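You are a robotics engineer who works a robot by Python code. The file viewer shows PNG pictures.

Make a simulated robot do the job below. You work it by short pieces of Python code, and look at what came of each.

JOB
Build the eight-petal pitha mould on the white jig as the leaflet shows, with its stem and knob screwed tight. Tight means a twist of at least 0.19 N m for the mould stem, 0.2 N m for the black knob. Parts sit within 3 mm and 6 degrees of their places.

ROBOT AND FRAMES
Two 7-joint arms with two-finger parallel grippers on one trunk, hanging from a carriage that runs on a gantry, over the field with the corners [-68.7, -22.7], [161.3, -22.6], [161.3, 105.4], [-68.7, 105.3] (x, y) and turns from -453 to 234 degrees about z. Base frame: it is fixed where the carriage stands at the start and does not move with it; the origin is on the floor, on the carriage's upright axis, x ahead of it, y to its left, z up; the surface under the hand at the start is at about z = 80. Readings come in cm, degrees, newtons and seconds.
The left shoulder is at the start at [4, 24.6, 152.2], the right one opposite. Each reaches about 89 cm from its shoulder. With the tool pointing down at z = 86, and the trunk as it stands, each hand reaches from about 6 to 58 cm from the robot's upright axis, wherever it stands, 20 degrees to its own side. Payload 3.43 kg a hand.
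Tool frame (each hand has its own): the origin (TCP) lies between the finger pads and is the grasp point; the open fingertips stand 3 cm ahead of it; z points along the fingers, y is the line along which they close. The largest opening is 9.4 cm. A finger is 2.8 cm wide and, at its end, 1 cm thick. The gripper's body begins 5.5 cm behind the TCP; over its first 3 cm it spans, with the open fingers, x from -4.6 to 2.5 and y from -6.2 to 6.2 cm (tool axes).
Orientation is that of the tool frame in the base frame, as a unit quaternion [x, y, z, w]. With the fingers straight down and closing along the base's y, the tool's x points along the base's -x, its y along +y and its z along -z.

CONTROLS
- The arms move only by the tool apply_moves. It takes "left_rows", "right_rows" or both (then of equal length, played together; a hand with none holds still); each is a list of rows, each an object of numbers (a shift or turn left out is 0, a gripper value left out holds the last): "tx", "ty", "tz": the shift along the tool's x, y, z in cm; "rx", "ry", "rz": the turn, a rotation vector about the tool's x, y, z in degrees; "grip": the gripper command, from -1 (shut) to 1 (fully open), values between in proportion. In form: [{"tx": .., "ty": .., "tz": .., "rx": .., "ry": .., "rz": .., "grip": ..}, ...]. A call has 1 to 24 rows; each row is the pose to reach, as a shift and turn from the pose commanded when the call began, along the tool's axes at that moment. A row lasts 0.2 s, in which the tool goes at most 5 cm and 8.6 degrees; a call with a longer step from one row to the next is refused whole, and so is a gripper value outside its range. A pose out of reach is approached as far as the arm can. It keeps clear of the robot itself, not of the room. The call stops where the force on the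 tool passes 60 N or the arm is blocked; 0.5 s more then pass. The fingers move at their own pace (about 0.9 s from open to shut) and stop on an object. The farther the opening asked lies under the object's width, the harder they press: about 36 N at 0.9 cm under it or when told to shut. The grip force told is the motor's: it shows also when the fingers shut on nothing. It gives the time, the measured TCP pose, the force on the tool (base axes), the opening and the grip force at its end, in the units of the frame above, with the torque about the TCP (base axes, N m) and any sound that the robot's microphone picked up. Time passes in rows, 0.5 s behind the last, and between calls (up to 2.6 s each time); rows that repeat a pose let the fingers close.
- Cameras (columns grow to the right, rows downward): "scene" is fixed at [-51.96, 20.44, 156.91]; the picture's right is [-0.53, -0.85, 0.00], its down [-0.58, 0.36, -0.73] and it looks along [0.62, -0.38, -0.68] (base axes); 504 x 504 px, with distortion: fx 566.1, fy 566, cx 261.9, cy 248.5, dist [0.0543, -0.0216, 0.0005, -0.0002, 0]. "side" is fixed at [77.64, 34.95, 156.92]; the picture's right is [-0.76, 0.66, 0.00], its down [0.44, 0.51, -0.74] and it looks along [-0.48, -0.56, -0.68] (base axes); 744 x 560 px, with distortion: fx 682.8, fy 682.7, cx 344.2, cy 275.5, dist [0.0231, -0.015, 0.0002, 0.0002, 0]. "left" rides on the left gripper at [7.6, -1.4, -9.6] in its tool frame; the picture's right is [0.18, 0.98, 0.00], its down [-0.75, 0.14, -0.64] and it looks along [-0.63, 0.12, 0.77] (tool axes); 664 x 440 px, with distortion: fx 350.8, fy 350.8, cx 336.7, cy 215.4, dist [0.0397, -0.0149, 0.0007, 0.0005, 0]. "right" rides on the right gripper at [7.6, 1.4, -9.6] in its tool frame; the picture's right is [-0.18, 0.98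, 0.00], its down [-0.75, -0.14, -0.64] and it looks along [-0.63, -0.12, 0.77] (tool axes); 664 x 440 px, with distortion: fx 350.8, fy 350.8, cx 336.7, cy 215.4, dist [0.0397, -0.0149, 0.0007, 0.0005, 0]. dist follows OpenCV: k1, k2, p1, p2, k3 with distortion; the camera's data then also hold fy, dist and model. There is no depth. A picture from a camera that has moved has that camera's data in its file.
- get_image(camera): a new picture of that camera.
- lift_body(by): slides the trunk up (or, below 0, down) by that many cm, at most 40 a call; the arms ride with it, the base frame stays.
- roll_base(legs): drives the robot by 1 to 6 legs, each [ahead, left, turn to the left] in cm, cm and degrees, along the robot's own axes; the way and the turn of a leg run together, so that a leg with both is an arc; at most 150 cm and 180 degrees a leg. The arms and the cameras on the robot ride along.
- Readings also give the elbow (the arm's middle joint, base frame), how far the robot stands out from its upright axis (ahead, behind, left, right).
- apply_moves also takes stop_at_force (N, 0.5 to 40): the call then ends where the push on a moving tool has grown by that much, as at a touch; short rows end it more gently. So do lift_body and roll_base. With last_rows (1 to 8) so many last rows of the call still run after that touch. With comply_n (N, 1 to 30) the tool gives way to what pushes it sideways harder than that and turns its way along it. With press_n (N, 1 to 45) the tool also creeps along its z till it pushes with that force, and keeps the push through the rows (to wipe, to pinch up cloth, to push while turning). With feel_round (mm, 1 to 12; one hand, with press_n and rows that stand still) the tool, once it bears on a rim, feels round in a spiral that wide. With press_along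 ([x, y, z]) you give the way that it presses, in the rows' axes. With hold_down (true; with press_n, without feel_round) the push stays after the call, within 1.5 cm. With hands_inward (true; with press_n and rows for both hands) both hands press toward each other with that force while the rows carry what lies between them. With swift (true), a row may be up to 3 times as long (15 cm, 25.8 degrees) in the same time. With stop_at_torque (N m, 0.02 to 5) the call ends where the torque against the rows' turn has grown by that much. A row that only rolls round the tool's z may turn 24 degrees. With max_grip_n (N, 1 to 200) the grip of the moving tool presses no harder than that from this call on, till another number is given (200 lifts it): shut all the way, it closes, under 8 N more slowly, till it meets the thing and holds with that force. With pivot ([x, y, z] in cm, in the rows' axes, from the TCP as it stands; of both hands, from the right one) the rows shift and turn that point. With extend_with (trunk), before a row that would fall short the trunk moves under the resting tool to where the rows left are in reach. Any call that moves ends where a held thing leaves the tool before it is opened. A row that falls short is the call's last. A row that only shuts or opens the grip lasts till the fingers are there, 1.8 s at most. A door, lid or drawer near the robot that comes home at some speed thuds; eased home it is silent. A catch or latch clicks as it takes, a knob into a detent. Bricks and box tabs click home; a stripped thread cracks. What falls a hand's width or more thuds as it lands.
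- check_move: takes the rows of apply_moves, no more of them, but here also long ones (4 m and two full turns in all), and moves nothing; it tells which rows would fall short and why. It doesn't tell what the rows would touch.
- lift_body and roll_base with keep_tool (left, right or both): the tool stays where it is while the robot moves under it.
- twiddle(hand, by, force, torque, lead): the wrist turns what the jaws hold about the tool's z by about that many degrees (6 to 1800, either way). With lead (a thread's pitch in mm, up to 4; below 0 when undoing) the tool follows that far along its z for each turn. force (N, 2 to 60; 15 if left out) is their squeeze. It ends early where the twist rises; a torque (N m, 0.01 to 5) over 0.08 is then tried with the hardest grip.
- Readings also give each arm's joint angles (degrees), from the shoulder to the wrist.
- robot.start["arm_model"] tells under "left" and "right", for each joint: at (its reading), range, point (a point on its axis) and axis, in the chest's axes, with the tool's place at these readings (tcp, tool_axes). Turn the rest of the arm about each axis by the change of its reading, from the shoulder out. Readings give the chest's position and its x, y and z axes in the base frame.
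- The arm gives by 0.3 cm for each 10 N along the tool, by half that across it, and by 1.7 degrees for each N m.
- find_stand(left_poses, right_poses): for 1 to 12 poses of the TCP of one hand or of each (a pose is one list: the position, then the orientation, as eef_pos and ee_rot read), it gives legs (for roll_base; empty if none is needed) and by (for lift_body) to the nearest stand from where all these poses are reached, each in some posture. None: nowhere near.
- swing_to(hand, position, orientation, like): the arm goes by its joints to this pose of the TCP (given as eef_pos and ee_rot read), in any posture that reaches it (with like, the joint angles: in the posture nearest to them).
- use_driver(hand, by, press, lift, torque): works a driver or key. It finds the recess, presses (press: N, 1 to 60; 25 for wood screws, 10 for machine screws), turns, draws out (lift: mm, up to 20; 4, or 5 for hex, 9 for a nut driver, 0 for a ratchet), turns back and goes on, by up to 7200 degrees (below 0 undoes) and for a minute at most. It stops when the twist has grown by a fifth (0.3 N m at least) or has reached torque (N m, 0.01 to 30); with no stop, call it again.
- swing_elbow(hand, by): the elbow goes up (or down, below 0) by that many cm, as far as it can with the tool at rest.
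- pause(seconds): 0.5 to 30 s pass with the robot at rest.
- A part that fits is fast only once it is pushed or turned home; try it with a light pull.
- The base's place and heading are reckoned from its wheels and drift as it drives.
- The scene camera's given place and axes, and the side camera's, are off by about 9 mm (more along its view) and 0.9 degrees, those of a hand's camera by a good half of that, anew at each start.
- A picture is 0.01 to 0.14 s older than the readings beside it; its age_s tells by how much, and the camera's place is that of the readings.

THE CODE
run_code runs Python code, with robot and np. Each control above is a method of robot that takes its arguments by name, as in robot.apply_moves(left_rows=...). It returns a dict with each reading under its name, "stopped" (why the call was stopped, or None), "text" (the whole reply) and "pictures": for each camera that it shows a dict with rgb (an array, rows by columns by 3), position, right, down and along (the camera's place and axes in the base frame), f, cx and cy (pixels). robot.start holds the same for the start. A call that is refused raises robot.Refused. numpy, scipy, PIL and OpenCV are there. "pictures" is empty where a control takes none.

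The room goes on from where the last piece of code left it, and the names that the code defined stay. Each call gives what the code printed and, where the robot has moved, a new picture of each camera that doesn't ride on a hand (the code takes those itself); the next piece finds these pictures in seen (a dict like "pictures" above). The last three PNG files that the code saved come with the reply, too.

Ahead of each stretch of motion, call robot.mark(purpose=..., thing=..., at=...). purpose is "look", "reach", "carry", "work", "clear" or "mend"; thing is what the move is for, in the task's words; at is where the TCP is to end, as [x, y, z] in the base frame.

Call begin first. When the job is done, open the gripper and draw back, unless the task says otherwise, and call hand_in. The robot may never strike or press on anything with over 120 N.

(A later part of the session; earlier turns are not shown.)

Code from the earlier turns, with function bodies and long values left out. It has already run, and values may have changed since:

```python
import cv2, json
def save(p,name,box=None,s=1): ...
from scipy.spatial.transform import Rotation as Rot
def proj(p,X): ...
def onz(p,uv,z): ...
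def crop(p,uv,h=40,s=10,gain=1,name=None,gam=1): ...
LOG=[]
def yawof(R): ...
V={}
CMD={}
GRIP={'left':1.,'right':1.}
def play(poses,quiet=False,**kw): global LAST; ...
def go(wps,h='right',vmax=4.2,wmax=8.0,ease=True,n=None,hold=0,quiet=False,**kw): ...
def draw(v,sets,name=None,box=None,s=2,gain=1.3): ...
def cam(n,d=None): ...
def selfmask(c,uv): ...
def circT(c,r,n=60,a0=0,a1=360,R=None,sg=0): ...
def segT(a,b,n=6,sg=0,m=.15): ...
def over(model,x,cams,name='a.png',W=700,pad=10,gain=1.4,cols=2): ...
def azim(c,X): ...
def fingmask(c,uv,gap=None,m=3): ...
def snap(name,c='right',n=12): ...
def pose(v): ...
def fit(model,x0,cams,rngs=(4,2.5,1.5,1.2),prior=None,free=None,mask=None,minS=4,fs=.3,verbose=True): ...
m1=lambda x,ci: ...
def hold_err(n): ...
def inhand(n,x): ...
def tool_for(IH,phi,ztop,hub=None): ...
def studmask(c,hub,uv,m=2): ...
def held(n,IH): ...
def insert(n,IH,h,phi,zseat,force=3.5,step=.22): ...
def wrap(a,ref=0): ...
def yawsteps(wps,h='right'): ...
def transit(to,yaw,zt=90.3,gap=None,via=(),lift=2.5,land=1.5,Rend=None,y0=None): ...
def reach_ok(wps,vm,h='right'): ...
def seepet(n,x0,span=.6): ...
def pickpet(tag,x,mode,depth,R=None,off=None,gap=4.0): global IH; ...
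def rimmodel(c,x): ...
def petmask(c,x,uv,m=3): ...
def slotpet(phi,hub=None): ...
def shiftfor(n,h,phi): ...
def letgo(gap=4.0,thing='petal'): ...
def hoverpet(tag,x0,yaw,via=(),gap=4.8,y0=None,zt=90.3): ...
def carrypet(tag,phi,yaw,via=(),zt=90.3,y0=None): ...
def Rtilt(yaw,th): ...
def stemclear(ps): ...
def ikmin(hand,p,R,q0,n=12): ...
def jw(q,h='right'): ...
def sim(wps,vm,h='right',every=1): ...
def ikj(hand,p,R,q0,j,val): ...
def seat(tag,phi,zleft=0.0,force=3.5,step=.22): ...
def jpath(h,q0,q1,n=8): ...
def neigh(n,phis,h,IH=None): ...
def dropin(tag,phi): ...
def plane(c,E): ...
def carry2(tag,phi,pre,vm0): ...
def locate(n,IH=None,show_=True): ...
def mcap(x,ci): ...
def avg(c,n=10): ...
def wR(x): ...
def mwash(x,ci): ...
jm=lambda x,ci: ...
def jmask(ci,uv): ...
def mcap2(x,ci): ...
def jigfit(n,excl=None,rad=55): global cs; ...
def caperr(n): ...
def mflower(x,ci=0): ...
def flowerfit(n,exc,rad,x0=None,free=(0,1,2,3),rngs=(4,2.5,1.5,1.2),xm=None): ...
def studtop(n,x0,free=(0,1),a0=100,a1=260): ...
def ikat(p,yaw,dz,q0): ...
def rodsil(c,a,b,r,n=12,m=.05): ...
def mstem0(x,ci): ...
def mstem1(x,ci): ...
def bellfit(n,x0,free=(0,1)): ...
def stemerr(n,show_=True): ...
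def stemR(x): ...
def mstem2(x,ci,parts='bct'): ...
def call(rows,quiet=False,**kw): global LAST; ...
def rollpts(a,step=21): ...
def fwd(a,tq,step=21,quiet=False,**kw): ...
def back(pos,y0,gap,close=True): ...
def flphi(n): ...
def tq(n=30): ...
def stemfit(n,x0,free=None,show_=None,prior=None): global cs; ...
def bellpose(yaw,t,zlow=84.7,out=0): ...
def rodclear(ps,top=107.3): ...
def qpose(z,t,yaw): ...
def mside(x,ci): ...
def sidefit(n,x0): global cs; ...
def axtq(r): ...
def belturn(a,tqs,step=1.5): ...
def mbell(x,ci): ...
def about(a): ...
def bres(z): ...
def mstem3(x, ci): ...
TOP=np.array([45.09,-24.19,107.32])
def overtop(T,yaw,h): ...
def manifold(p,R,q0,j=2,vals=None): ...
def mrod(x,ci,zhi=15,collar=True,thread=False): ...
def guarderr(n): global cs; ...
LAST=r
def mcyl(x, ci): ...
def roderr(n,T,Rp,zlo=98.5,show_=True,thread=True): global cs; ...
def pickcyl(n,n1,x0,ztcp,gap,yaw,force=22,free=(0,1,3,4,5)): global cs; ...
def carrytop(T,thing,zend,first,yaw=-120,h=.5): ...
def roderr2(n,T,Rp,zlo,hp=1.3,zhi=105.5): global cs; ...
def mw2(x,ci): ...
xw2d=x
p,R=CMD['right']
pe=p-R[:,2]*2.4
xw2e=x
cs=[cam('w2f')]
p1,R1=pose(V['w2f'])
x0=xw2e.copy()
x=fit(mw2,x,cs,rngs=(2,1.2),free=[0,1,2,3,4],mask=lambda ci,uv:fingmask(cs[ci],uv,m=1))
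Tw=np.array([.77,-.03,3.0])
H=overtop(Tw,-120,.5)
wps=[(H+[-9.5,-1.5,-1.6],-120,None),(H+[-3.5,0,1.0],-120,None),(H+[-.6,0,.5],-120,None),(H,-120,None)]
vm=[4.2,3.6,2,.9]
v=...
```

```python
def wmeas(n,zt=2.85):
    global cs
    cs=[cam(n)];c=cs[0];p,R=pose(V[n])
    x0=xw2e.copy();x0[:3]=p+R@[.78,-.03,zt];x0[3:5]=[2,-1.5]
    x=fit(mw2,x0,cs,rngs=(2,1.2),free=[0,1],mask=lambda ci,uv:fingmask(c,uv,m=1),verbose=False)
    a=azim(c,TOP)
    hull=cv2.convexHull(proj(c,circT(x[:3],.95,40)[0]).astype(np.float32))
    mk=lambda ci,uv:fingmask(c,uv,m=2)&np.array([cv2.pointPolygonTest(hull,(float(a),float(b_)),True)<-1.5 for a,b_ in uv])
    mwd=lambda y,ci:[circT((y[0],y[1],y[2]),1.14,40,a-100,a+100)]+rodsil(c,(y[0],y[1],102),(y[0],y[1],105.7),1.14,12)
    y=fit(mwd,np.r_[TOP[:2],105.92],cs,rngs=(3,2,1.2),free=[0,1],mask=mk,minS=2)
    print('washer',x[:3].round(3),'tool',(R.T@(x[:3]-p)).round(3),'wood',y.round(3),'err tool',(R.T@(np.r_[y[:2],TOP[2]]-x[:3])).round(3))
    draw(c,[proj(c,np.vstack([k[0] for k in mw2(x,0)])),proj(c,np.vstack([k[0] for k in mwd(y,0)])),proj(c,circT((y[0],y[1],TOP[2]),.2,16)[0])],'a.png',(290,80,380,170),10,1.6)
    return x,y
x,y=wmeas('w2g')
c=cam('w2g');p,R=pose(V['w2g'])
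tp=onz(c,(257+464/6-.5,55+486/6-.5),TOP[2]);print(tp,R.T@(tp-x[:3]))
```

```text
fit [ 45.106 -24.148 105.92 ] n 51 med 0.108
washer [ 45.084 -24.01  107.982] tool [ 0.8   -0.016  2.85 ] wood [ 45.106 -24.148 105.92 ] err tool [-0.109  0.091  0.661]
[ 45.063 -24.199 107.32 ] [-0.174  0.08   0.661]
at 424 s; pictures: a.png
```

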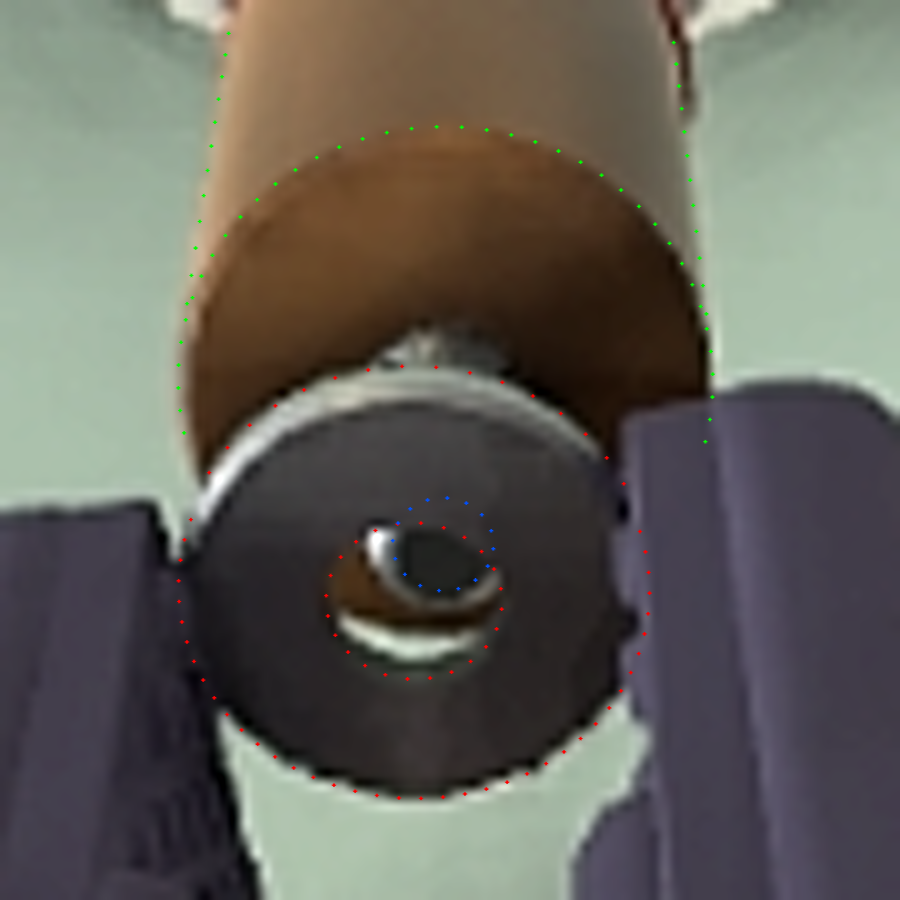

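```python
p,R=CMD['right']
go([(p+R@np.array([-.11,.075,.33]),None,None)],n=2,hold=1,stop_at_force=3)
v=snap('w2h');x,y=wmeas('w2h')
```

```text
t=424.8 stopped=None
 right pos=[44.73, -24.93, 110.42] yaw=-119.84 z=[-0.005  0.001 -1.   ] F=[-0.3, -0.4, 0.3] T=[-0.05, 0.01, -0.01] gap=1.63 gf=13.0 q=[13.9, -8.4, -31.1, 87.9, 0.9, -104.4, 90.5] 
  ["right joints allow a turn about the tool's z of: [130.0, -20.0]", 'stops so far: 2, the hardest at 66 N']
  cmd [ 44.741 -25.005 110.49 ] err [-0.011  0.075 -0.07 ] trunk [-70.7, 7.4]
fit [ 45.098 -24.195 105.92 ] n 51 med 0.142
washer [ 45.118 -24.157 107.602] tool [ 0.799 -0.016  2.85 ] wood [ 45.098 -24.195 105.92 ] err tool [-0.043  0.003  0.282]
at 425 s; pictures: scene, side, a.png
```

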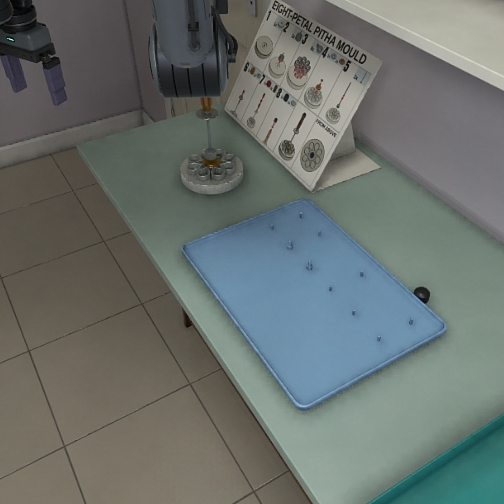

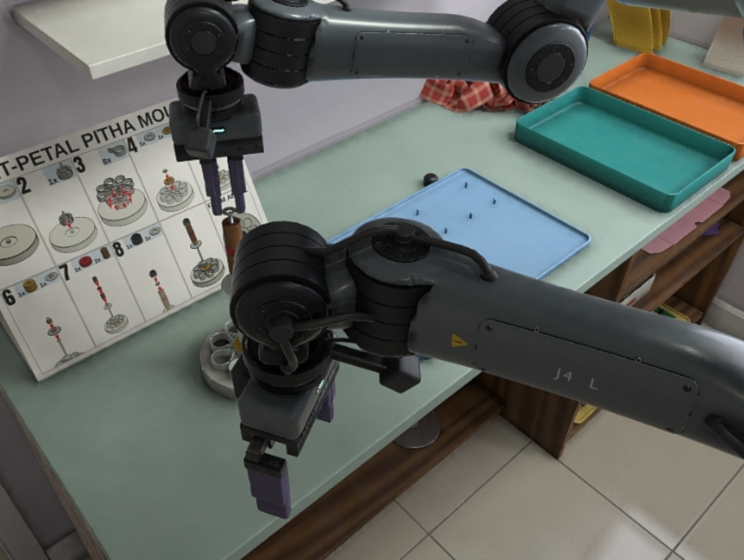

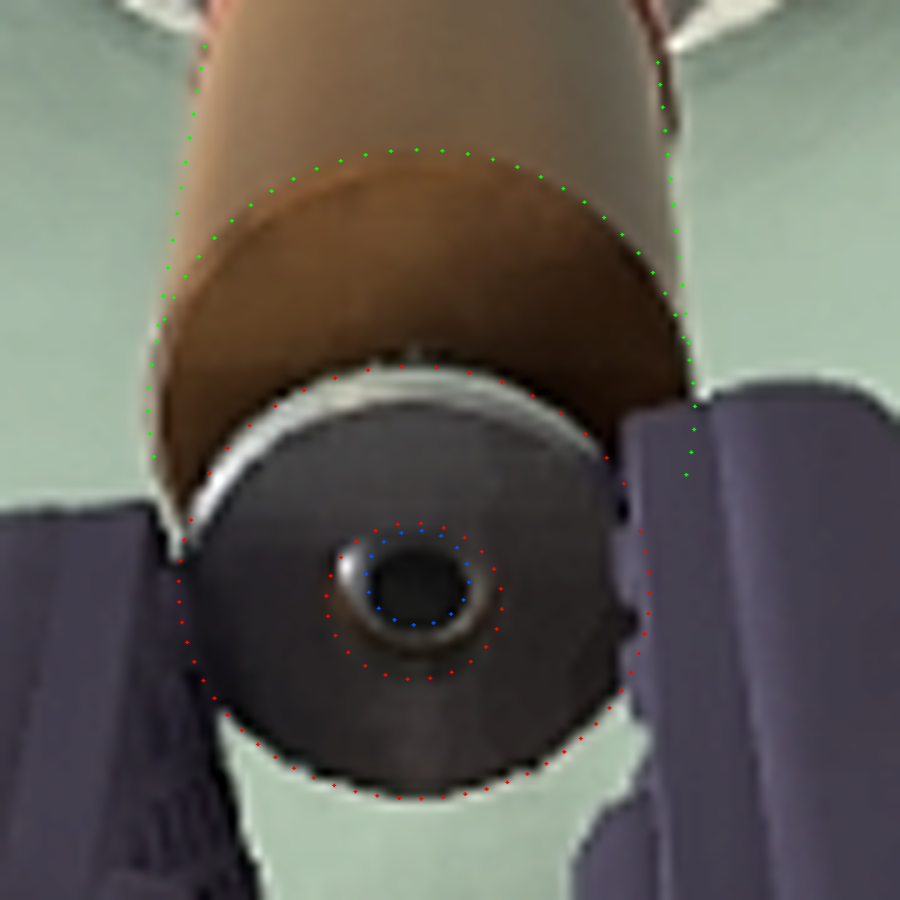

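```python
p,R=CMD['right'];g=GRIP['right']
ps=[(p+R@np.array([-.05,0,d]),R,g) for d in (.12,.27,.45,.7,1.0,1.25,1.4)]
play({'right':ps},stop_at_force=2.5)
v=snap('w2i');x,y=wmeas('w2i')
```

```text
t=426.6 stopped=None
 right pos=[44.63, -24.8, 108.99] yaw=-119.84 z=[-0.003  0.001 -1.   ] F=[-0.1, -0.2, 0.2] T=[0.01, 0.03, -0.02] gap=1.63 gf=13.7 q=[13.5, -8.1, -31.1, 86.3, 1.0, -102.3, 90.3] 
  ["right joints allow a turn about the tool's z of: [140.0, -30.0]", 'stops so far: 2, the hardest at 66 N']
  cmd [ 44.716 -25.048 109.09 ] err [-0.086  0.248 -0.1  ] trunk [-70.7, 7.4]
fit [ 45.024 -24.221 105.92 ] n 35 med 0.176
washer [ 44.938 -24.196 106.184] tool [ 0.738 -0.053  2.85 ] wood [ 45.024 -24.221 105.92 ] err tool [ 0.021  0.082 -1.137]
at 427 s; pictures: scene, side, a.png
```

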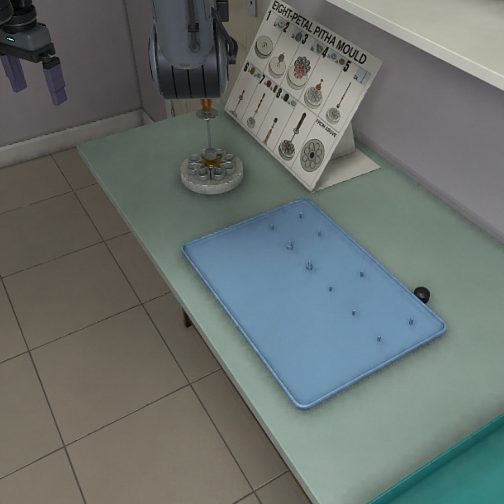

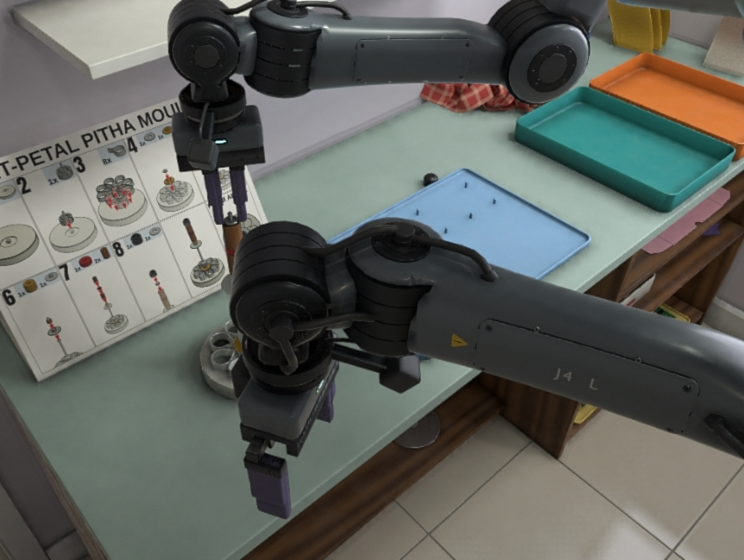

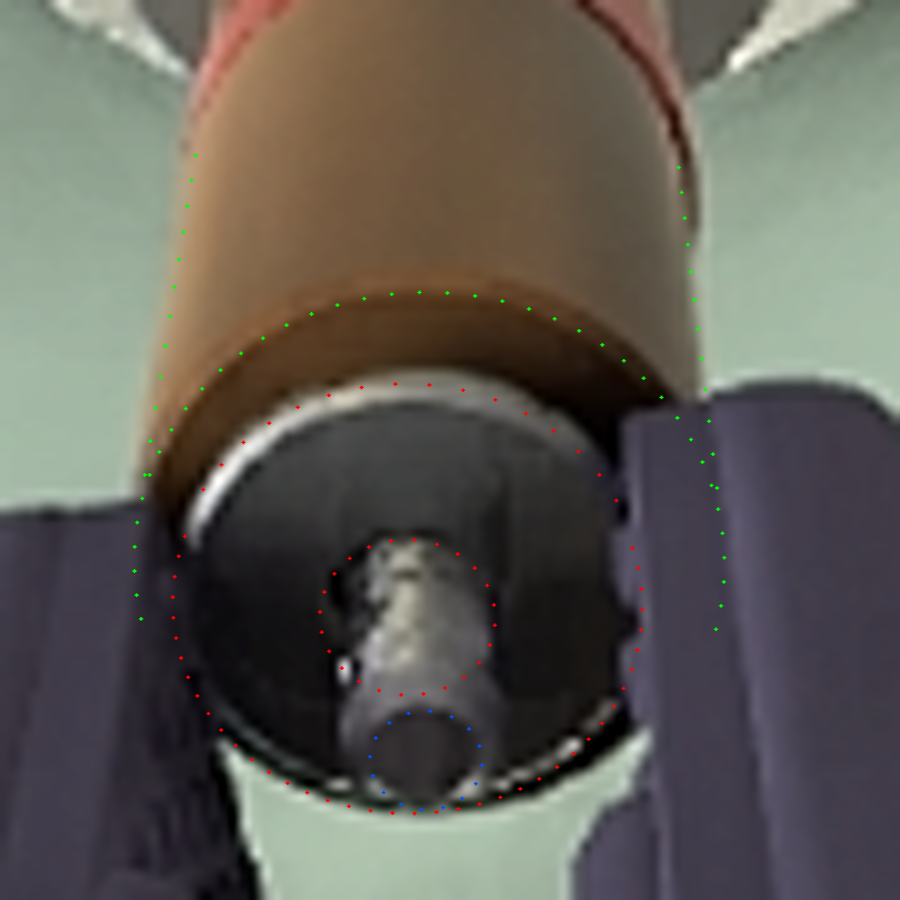

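```python
K0=np.array([-7.5,-38.6,81.2])
ims=[];good=[]
for n,v in V.items():
    try:
        if v.get('cam')!='right':continue
        c=cam(n);d=(K0-c['position'])@c['along']
        if d<3:continue
        uv=proj(c,K0[None])[0]
        if 15<uv[0]<650 and 12<uv[1]<425 and selfmask(c,uv[None])[0] and fingmask(c,uv[None])[0] and d<45:
            good.append((n,uv,d))
    except Exception as e: pass
print([(n,uv.round(),round(d)) for n,uv,d in good])
good.sort(key=lambda a:a[2])
for n,uv,d in good[:12]:
    h=int(351*3/d);a=crop(V[n],uv,h,1,1.0,gam=.6);a=cv2.resize(a,(330,330),interpolation=cv2.INTER_CUBIC);cv2.putText(a,n,(5,20),0,.7,(255,255,0),2);ims.append(a)
while len(ims)%4:ims.append(np.zeros_like(ims[0]))
save(np.vstack([np.hstack(ims[i:i+4]) for i in range(0,len(ims),4)]),'a.png')
s=avg('scene') if False else seen['scene']
save(np.hstack([crop(seen['scene'],(422,295),20,15,1,gam=.6),crop(seen['side'],(431,180),20,15,1,gam=.6)]),'b.png')
```

```text
[('r1', array([135., 154.]), 34), ('p6a', array([141., 244.]), 18), ('p6x', array([120., 289.]), 16), ('p6b', array([120., 288.]), 16), ('c1', array([ 89., 257.]), 18), ('c2', array([ 75., 275.]), 17), ('s0', array([429.,  23.]), 26), ('g0', array([147., 301.]), 22)]
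at 427 s; pictures: a.png, b.png
```

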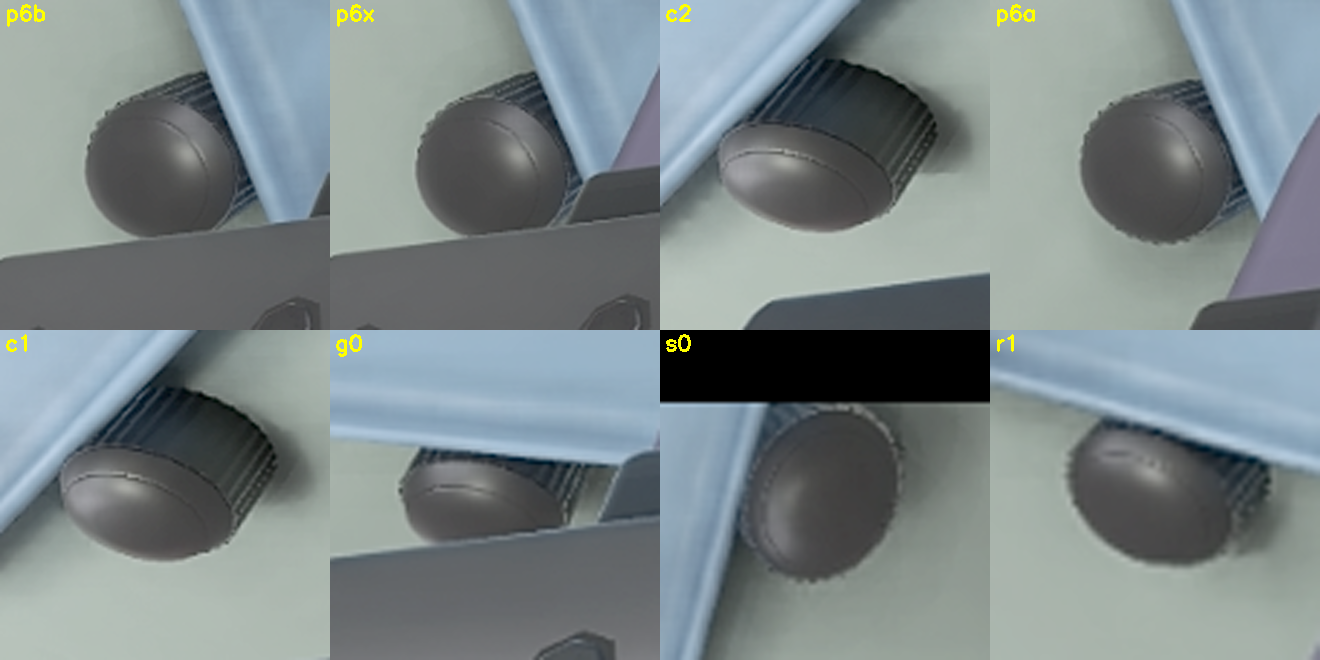

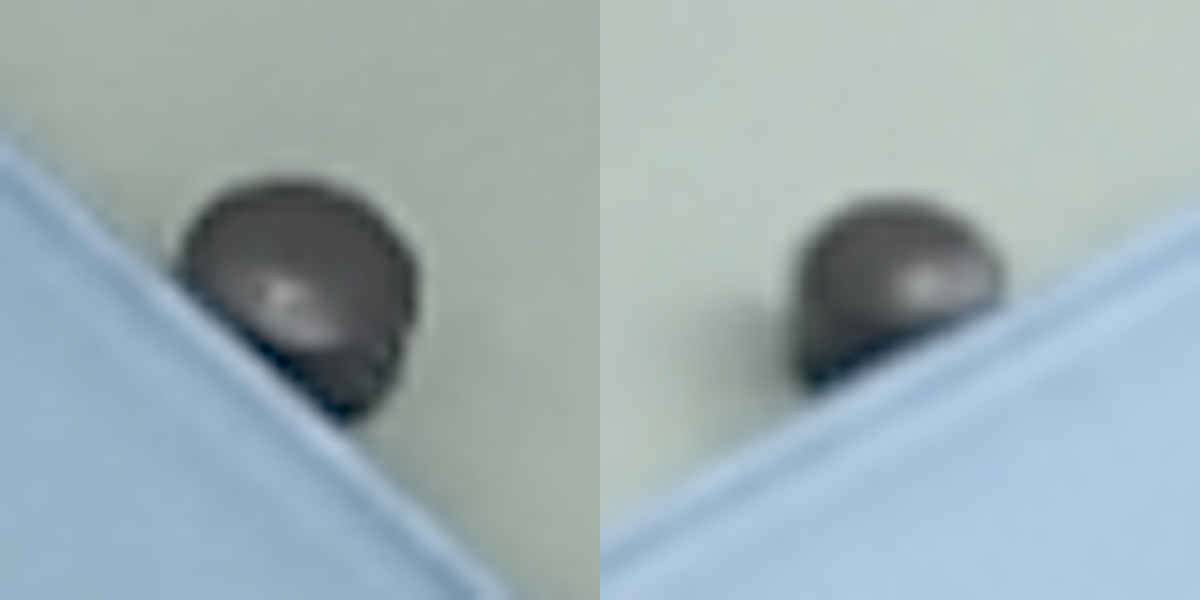

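```python
names=['c1','c2','p6a','p6b','s0','r1']
cs=[cam(n) for n in names]
for n in names+['g0']: print(n,V[n].get('base'),cam(n)['position'].round(1),[k for k in V[n].keys()] if n=='c1' else '')
def mknob(x,ci):
    # cx,cy,zb,R,zs,R2,z2
    c=cs[ci];a=azim(c,x);P=lambda z:(x[0],x[1],z)
    return [circT(P(x[4]),x[3],40,a-110,a+110),circT(P(x[6]),x[5],30,a-80,a+80),circT(P(x[2]),x[3],30,a-80,a+80)]+rodsil(c,P(x[2]+.15),P(x[4]-.1),x[3],8)
x0=np.array([-7.5,-38.65,80.3,1.3,82.0,1.05,82.35])
over(mknob,x0,cs,'a.png',440,cols=3,gain=2.2)
```

```text
c1 None [ 10.6 -36.7  94. ] ['position', 'right', 'down', 'along', 'f', 'cx', 'cy', 'fy', 'dist', 'model', 'age_s', 'rgb', 'f32', 'cam', 'tcp', 'quat', 'q', 'gap', 'chest', 'cmd', 'dz', 'coef']
c2 None [ 10.5 -36.5  92.7] 
p6a None [ -8.2 -26.4  98. ] 
p6b None [ -9.9 -26.4  95.4] 
s0 None [ -3.3 -31.  109.7] 
r1 None [  5.2 -15.9 111.7] 
g0 None [  0.7 -18.8  94.9]
at 427 s; pictures: a.png
```

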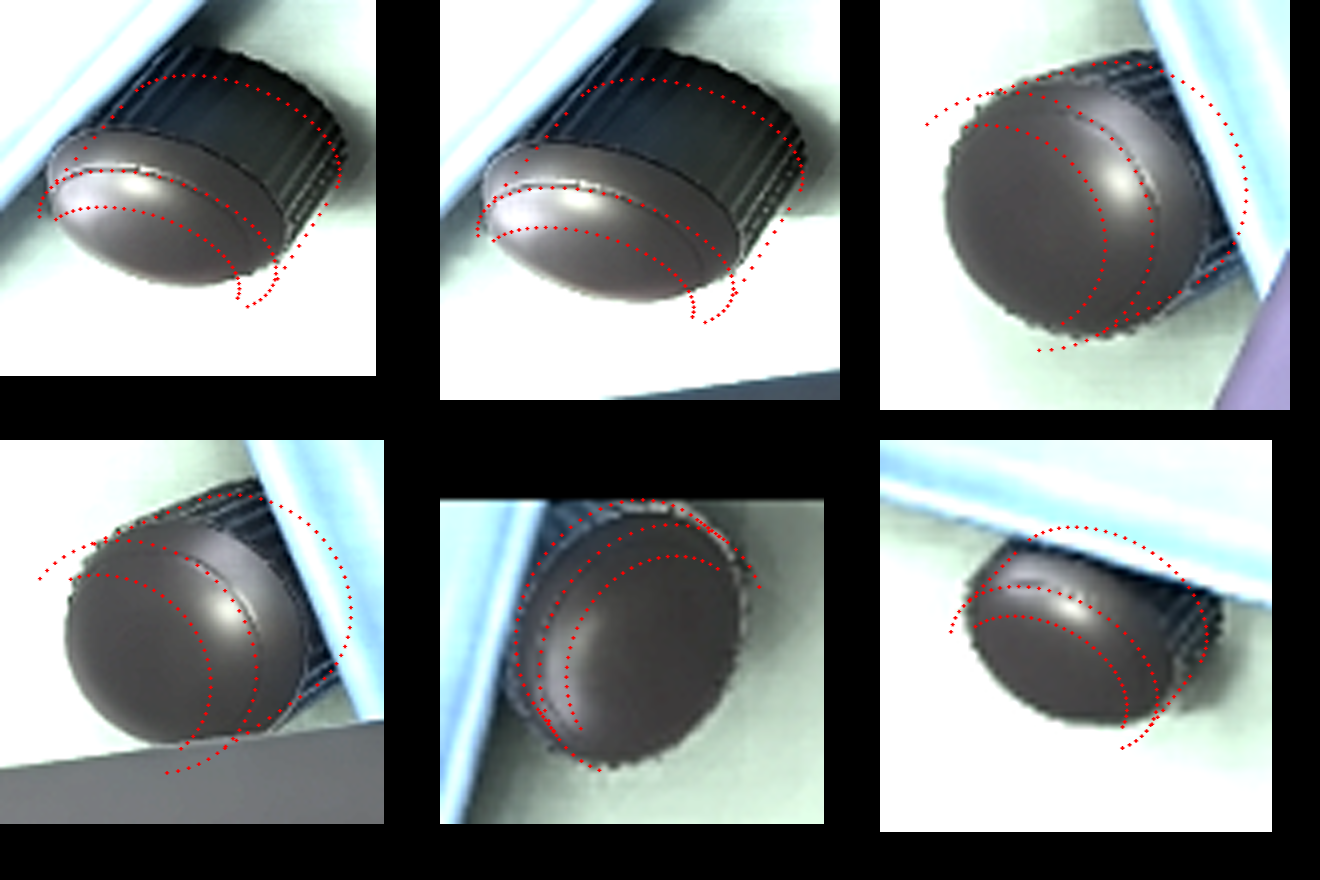

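```python
names=['c1','c2','p6a','p6b','s0'];cs=[cam(n) for n in names]
def rimmask(ci,uv):
    c=cs[ci];X=np.array([onz(c,u,81.4) for u in uv]);return (X[:,1]<-37.2)&(uv[:,1]>2)&fingmask(c,uv)
x0=np.array([-7.5,-38.5,80.05,1.3,81.55,1.15,81.9])
xk=fit(mknob,x0,cs,rngs=(3,2,1.5,1.2),mask=rimmask,minS=2)
over(mknob,xk,cs,'a.png',440,cols=3,gain=2.2)
```

```text
fit [ -7.484 -38.486  79.978   1.36   81.551   1.058  81.865] n 362 med 0.326
at 427 s; pictures: a.png
```

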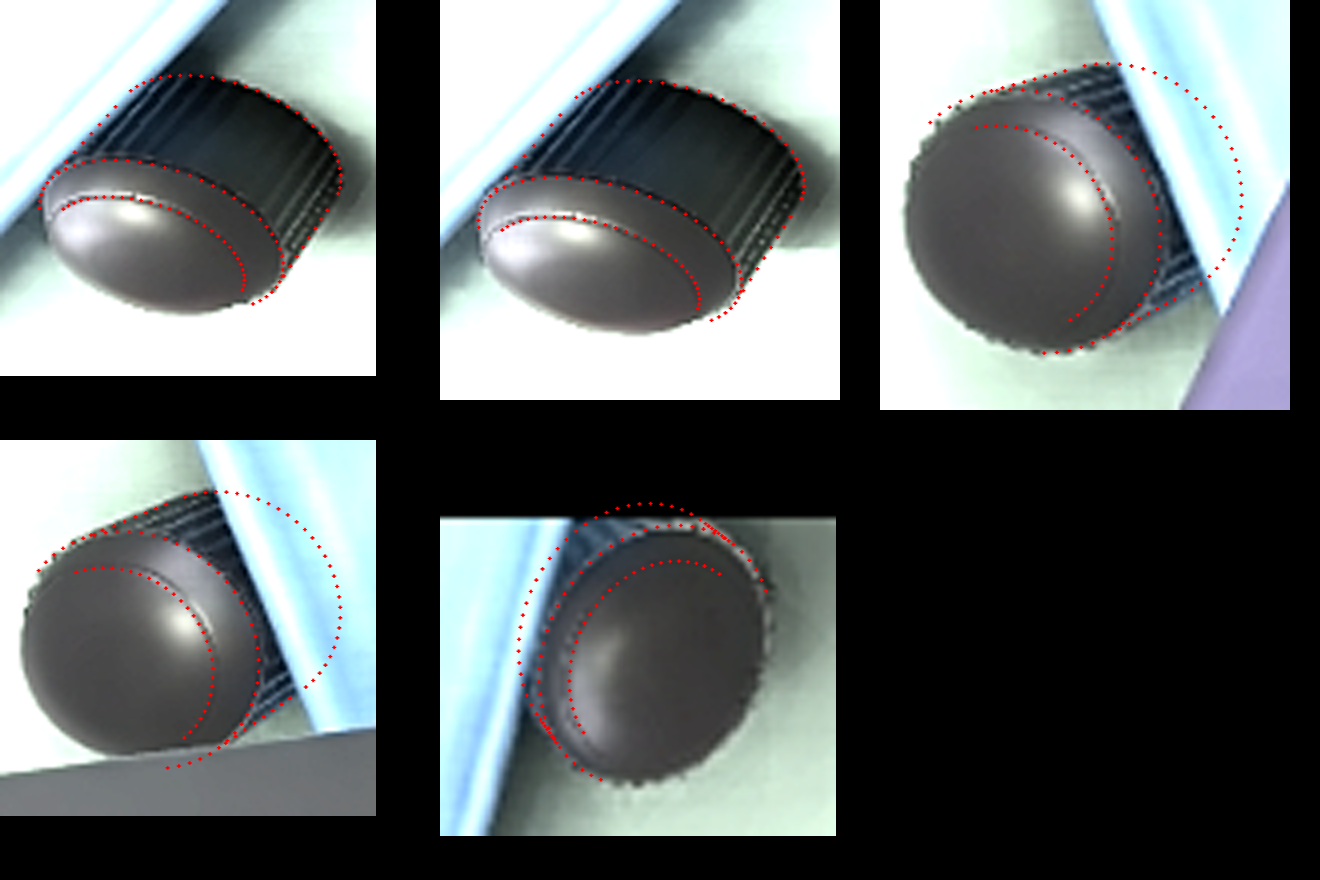

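```python
p,R=CMD['right']
for dz in (0,-2,-4,-7):
    for sg in (1,-1):
        rows=[{'tz':float(-dz),'rz':0.}]+[{'tz':float(-dz),'rz':float(sg*a)} for a in np.arange(15,346,15)]
        t=robot.check_move(right_rows=rows)['text'];print(dz,sg,t[:330])
print(robot.start['arm_model']['right'].keys() if isinstance(robot.start['arm_model']['right'],dict) else '')
am=robot.start['arm_model']['right'];print([ (j['range']) for j in am['joints']] if 'joints' in am else am)
# rim line
for n in ['c1','p6a','s0','g0']:
    cs=[cam(n)];c=cs[0]
    mr=lambda x,ci:[segT((-13,x[0]-5.5*x[1],81.2),(-2,x[0]+5.5*x[1],81.2),40)]
    try:
        r_=fit(mr,[-37.15,0],cs,rngs=(4,2,1.2),mask=lambda ci,uv:(uv[:,1]>2)&(uv[:,0]>2)&fingmask(c,uv),minS=2)
    except Exception as e: print(e)
```

```text
0 1 right hand would fall short: row 11, 12, 13, 14, 15, 16, 17, 18, 19, 20, 21, 22, 23 (row 11: joint 5, 7 at its end (1 is at the shoulder); short by 0.2 cm and 8.0 degrees; another posture of the arm reaches the last pose; with extend_with the robot looks for a place from which the rows are in reach)
0 -1 right hand would fall short: row 8, 9, 10, 11, 12, 13, 14, 15, 16, 17, 18, 19 (row 8: the arm would meet the robot's body; short by 0.0 cm and 14.0 degrees; another posture of the arm reaches the last pose; with extend_with the robot looks for a place from which the rows are in reach)
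-2 1 right hand would fall short: row 11, 12, 13, 14, 15, 16, 17, 18, 19, 20, 21, 22, 23 (row 11: joint 5, 7 at its end (1 is at the shoulder); short by 0.1 cm and 3.0 degrees; another posture of the arm reaches the last pose; with extend_with the robot looks for a place from which the rows are in reach)
-2 -1 right hand would fall short: row 20, 21, 22, 23, 24 (row 20: the arm would meet the robot's body; short by 0.0 cm and 10.0 degrees; another posture of the arm reaches the last pose; with extend_with the robot looks for a place from which the rows are in reach)
-4 1 right hand would fall short: row 10, 11, 12, 13, 14, 15, 16, 17, 18, 19, 20, 21 (row 10: the arm would meet the robot's body; short by 0.0 cm and 17.0 degrees; another posture of the arm reaches the last pose; with extend_with the robot looks for a place from which the rows are in reach)
-4 -1 right hand would fall short: row 21, 22, 23, 24 (row 21: the arm would meet the robot's body; short by 0.0 cm and 15.0 degrees; another posture of the arm reaches the last pose; with extend_with the robot looks for a place from which the rows are in reach)
-7 1 right hand would fall short: row 8, 9, 10, 11, 12, 13, 14, 15, 16, 17, 18, 19, 20 (row 8: the arm would meet the robot's body; short by 0.0 cm and 5.0 degrees; another posture of the arm reaches the last pose; with extend_with the robot looks for a place from which the rows are in reach)
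-7 -1 every row is in reach
dict_keys(['at', 'range', 'point', 'axis', 'slides', 'tcp', 'tool_axes'])
{'at': [-27.9, 11.47, -7.49, 123.66, 56.53, -97.83, -44.23], 'range': [[-66.0, 170.0], [-23.0, 147.0], [-147.0, 147.0], [2.0, 144.0], [-84.0, 84.0], [-115.0, 115.0], [-172.0, 172.0]], 'point': [[4.0, -17.32, 0.0], [4.0, -24.62, 0.0], [-0.66, -26.64, -8.8], [-8.84, -30.96, -30.86], [19.02, -25.12, -31.84], [24.57, -30.52, -30.78], [24.56, -30.52, -36.28]], 'axis': [[0.0, -1.0, 0.0], [-0.8837, 0.0, 0.468], [-0.4586, -0.1989, -0.8661], [0.2075, -0.9717, 0.1132], [0.0972, -0.0947, -0.9907], [-0.6976, -0.7165, 0.0001], [-0.0005, 0.0004, -1.0]], 'slides': [False, False, False, False, False, False, False], 'tcp': [24.56, -30.52, -49.78], 'tool_axes': [[-1.0, 0.0, 0.0005], [0.0, 1.0, 0.0004], [-0.0005, 0.0004, -1.0]]}
fit [-37.175   0.002] n 35 med 0.073
fit [-37.176  -0.008] n 23 med 0.099
fit [-37.096   0.015] n 24 med 0.193
fit [-37.381  -0.092] n 22 med 0.498
at 427 s; pictures: scene, side
```

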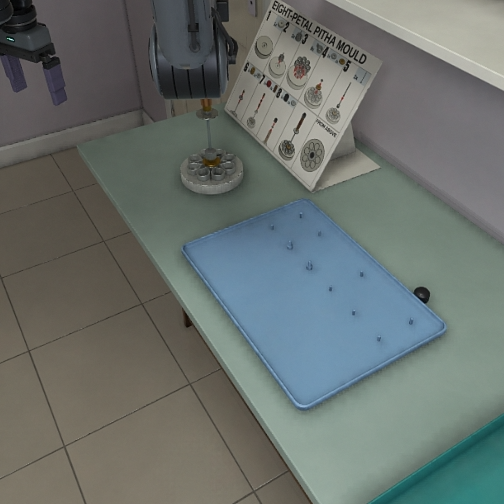

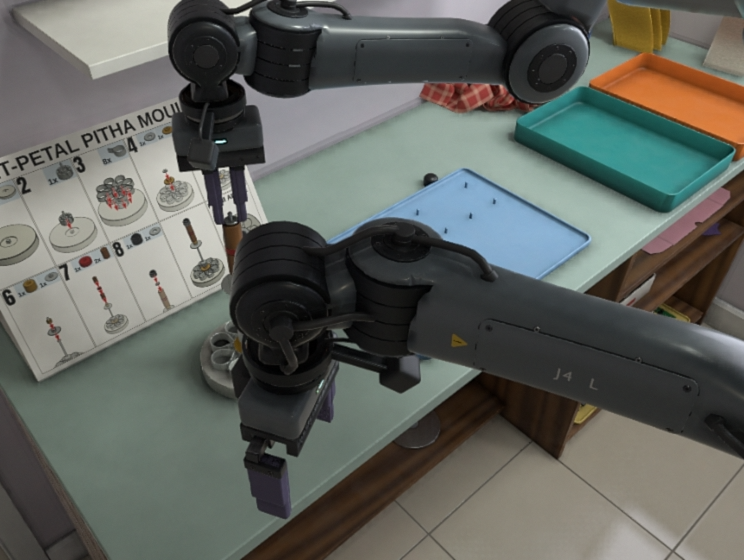

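```python
for i,r in enumerate(LOG):
    p=r['right_eef_pos']
    if abs(p[0]-45.1)<1 and abs(p[1]+24.2)<1 and 95<p[2]<108 and 200<r['clock']<345:
        print(i,r['clock'],p,round(yawof(Rot.from_quat(r['right_ee_rot']).as_matrix())),np.round(r['right_joint angles']),np.round(r['right_elbow']),r['right_finger_gap'],r['right_gripper_force'],r['right_wrist_torque'][2],r['right_contact_force'][2],(r['stopped'] or '')[:40],r['trunk travel left (down, up)'])
print(LAST['text'])
```

```text
98 245.4 [44.9, -24.34, 104.41] -160 [ 15. -10. -40.  75.  46. -94.  95.] [ 15.  -8. 124.] 1.25 0.0 0.01 0.5 the arm was blocked (arm near the robot' [-70.7, 7.4]
99 248.3 [45.21, -24.35, 104.32] -25 [ 13.  -9. -28.  79. -16. -94.  10.] [ 14.  -7. 124.] 0.56 36.4 0.02 0.0  [-70.7, 7.4]
100 250.9 [45.21, -24.31, 104.3] -165 [ 15.  -9. -39.  77.  32. -95. 112.] [ 14.  -8. 124.] 0.56 36.1 0.0 -0.7  [-70.7, 7.4]
101 255.3 [45.29, -24.26, 104.5] 15 [ 14. -10. -25.  77. -30. -95. -20.] [ 14.  -8. 124.] 0.56 36.1 0.03 1.1  [-70.7, 7.4]
102 257.8 [45.21, -24.28, 104.41] -165 [ 15.  -9. -39.  77.  33. -95. 112.] [ 14.  -8. 124.] 0.56 35.8 -0.01 4.1  [-70.7, 7.4]
103 261.4 [45.09, -24.22, 104.18] 15 [ 15. -10. -24.  76. -37. -94. -13.] [ 14.  -8. 124.] 0.56 35.5 0.05 0.2  [-70.7, 7.4]
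104 263.8 [45.06, -24.26, 104.14] -165 [ 15.  -9. -38.  77.  31. -95. 113.] [ 14.  -8. 124.] 0.56 36.2 0.03 0.5  [-70.7, 7.4]
105 267.6 [45.04, -24.25, 104.26] 15 [ 15. -10. -24.  76. -37. -94. -13.] [ 14.  -8. 124.] 0.56 36.1 0.04 0.3  [-70.7, 7.4]
106 270.1 [45.04, -24.23, 104.15] -165 [ 14.  -9. -38.  77.  30. -94. 113.] [ 14.  -7. 124.] 0.56 36.0 -0.01 0.1  [-70.7, 7.4]
107 273.9 [45.05, -24.31, 104.19] 15 [ 15. -10. -23.  76. -38. -94. -13.] [ 14.  -8. 124.] 0.56 35.9 0.01 0.6  [-70.7, 7.4]
108 276.9 [45.02, -24.28, 104.28] -165 [ 15.  -9. -39.  77.  32. -95. 112.] [ 14.  -8. 124.] 0.55 36.3 0.01 -2.2  [-70.7, 7.4]
109 281.2 [45.16, -24.26, 104.32] 15 [ 15. -10. -24.  76. -36. -95. -14.] [ 14.  -8. 124.] 0.55 35.3 -0.02 3.6  [-70.7, 7.4]
110 282.1 [45.17, -24.29, 104.37] 8 [ 14. -10. -25.  77. -33. -95. -10.] [ 14.  -8. 124.] 0.56 35.7 -0.03 -0.4 stopped in row 3 (right hand): the torqu [-70.7, 7.4]
111 283.8 [45.12, -24.28, 104.37] -6 [ 14.  -9. -26.  78. -26. -95.  -1.] [ 14.  -8. 124.] 0.55 36.3 0.08 0.6  [-70.7, 7.4]
112 286.3 [45.17, -24.32, 104.36] -30 [ 13.  -9. -28.  79. -15. -95.  14.] [ 13.  -7. 124.] 0.55 36.3 0.08 0.0  [-70.7, 7.4]
113 292.3 [45.14, -24.33, 104.38] -111 [ 14.  -8. -37.  78.  24. -95.  64.] [ 14.  -7. 124.] 1.24 0.0 -0.04 0.6  [-70.7, 7.4]
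133 336.6 [45.21, -24.4, 102.73] -45 [  69.    1. -110.   67.  -63.  -12.  141.] [ 20. -28. 142.] 1.44 19.3 0.02 -1.3  [-70.7, 7.4]
134 337.4 [45.24, -24.4, 102.74] -45 [  69.    1. -110.   66.  -64.  -11.  141.] [ 20. -28. 142.] 3.24 0.0 -0.02 0.0  [-70.7, 7.4]
clock: 426.6
left_eef_pos: [58.07, 4.98, 104.87]
left_ee_rot: [0.504, 0.864, 0.0, 0.0]
left_contact_force: [0.5, 0.7, 0.7]
left_wrist_torque: [-0.01, 0.0, 0.0]
left_finger_gap: 9.39
left_gripper_force: 0.2
left_joint angles: [-29.8, 5.9, -5.6, 124.2, 30.1, -94.6, -22.2]
left_elbow: [41.62, 36.09, 124.71]
right_eef_pos: [44.63, -24.8, 108.99]
right_ee_rot: [0.865, 0.501, -0.001, -0.001]
right_contact_force: [-0.1, -0.2, 0.2]
right_wrist_torque: [0.01, 0.03, -0.02]
right_finger_gap: 1.63
right_gripper_force: 13.7
right_joint angles: [13.5, -8.1, -31.1, 86.3, 1.0, -102.3, 90.3]
right_elbow: [13.18, -7.99, 123.45]
right joints allow a turn about the tool's z of: [140.0, -30.0]
trunk travel left (down, up): [-70.7, 7.4]
robot x, y, heading: [22.01, 13.93, -60.6]
stands out: [50.3, 16.8, 33.4, 31.1]
chest position: [21.88, 13.8, 155.26]
chest axes: [[0.4903, -0.8715, 0.0], [0.8715, 0.4903, 0.0], [0.0, 0.0, 1.0]]
stops so far: 2, the hardest at 66 N
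at 427 s; pictures: none, as the robot has not moved
```

```python
letgo(3.9,'washer')
v=snap('w2j');save(crop(v,(332,135),60,7,1.6),'a.png')
p,R=CMD['right']
KH=np.array([xk[0],-38.85,86.2])
wpsK=[(p-R[:,0]*3.6+[0,0,1],None,None),((35.5,-29,107),-116,None),((18,-31,99),-104,None),((-1,-36,91),-92,None),((-6.6,-38.5,88),-90,None),(KH,-90,None)];vmK=[2,3.6,4.4,4.4,3.2,1.5]
print(reach_ok(wpsK,vmK));q=sim(wpsK,vmK,every=2)
```

```text
19 every row is in reach
True
[ 44.4 -25.6 109.3] [  14.   -8.  -30.   86.    1. -102.   90.] elbow [ 13.  -8. 124.] j5 [ 38. -22. 127.]
[ 41.9 -28.3 109.7] [  13.   -7.  -26.   88.   -0. -103.   86.] elbow [ 12.  -8. 123.] j5 [ 36. -24. 127.]
[ 35.6 -29.  107. ] [   6.   -3.  -20.   95.   -3. -101.   79.] elbow [  8.  -6. 122.] j5 [ 30. -24. 125.]
[ 28.  -29.9 103.6] [ -2.  -0. -10.  99.  -8. -97.  68.] elbow [  4.  -3. 121.] j5 [ 22. -25. 122.]
[ 20.3 -30.7 100.1] [ -9.  -0.   1. 100. -13. -91.  56.] elbow [  2.   0. 121.] j5 [ 15. -25. 119.]
[ 12.7 -32.4  96.8] [-11.  -1.  14.  96. -19. -86.  45.] elbow [  1.   1. 122.] j5 [  8. -26. 116.]
[  5.1 -34.4  93.6] [ -9.   0.  25.  89. -25. -80.  35.] elbow [ -0.  -0. 122.] j5 [  1. -28. 114.]
[ -2.  -36.4  90.5] [ -6.   6.  33.  78. -30. -73.  28.] elbow [ -2.  -3. 122.] j5 [ -5. -30. 112.]
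[ -6.7 -38.5  87.8] [ -3.  12.  34.  65. -30. -66.  23.] elbow [ -5.  -7. 123.] j5 [ -9. -32. 110.]
[ -7.5 -38.8  86.2] [ -1.  14.  33.  59. -28. -63.  22.] elbow [ -5.  -8. 123.] j5 [-10. -32. 109.]
at 427 s; pictures: scene, side, a.png
```

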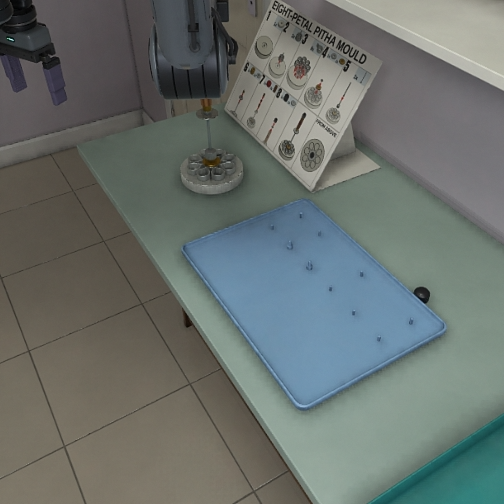

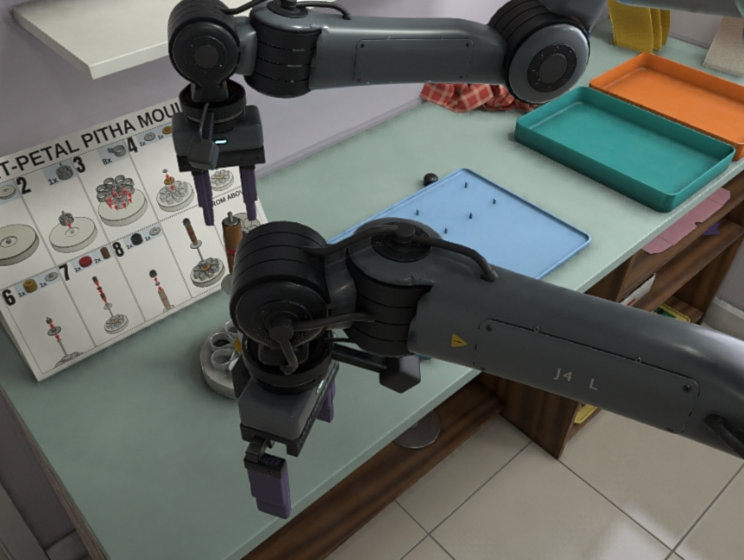

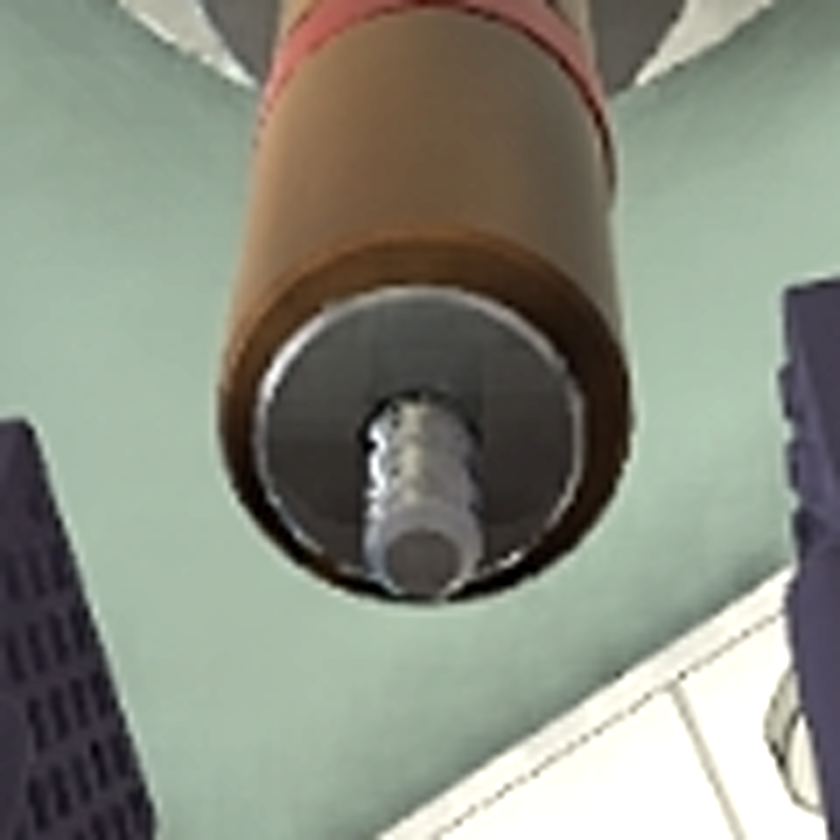

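```python
robot.mark(purpose='reach',thing='black knob',at=[float(KH[0]),float(KH[1]),83.45])
go(wpsK,vmax=vmK,hold=1);print(LAST['right_elbow'],LAST['trunk travel left (down, up)'])
v=snap('k0');cs=[cam('k0')];c=cs[0]
x=fit(mknob,xk,cs,rngs=(5,3,2,1.2),free=[0,1],mask=rimmask,minS=2);xk0=x
mr=lambda x,ci:[segT((-13,x[0]-5.5*x[1],81.2),(-2,x[0]+5.5*x[1],81.2),40)]
r_=fit(mr,[-37.15,0],cs,rngs=(4,2,1.2),mask=lambda ci,uv:fingmask(c,uv)&(np.abs(uv[:,0]-proj(c,x[None,:3])[0,0])>32),minS=2)
over(mknob,x,cs,'a.png',800,cols=1,gain=2,pad=45);save(v,'b.png')
```

```text
t=431.7 stopped=None
 right pos=[-7.4, -38.93, 86.24] yaw=-89.84 z=[-0.003 -0.    -1.   ] F=[-0.7, 0.4, -0.1] T=[0.0, 0.01, 0.02] gap=3.95 gf=0.0 q=[-1.3, 14.1, 32.7, 59.2, -28.5, -62.9, 21.6] 
  ["right joints allow a turn about the tool's z of: [320.0, -320.0]", 'stops so far: 2, the hardest at 66 N']
  cmd [ -7.484 -38.85   86.2  ] err [ 0.084 -0.08   0.04 ] trunk [-70.7, 7.4]
[-5.42, -8.08, 122.37] [-70.7, 7.4]
fit [ -7.464 -38.518  79.978   1.36   81.551   1.058  81.865] n 76 med 0.381
fit [-37.2    -0.006] n 27 med 0.158
at 432 s; pictures: scene, side, a.png, b.png
```

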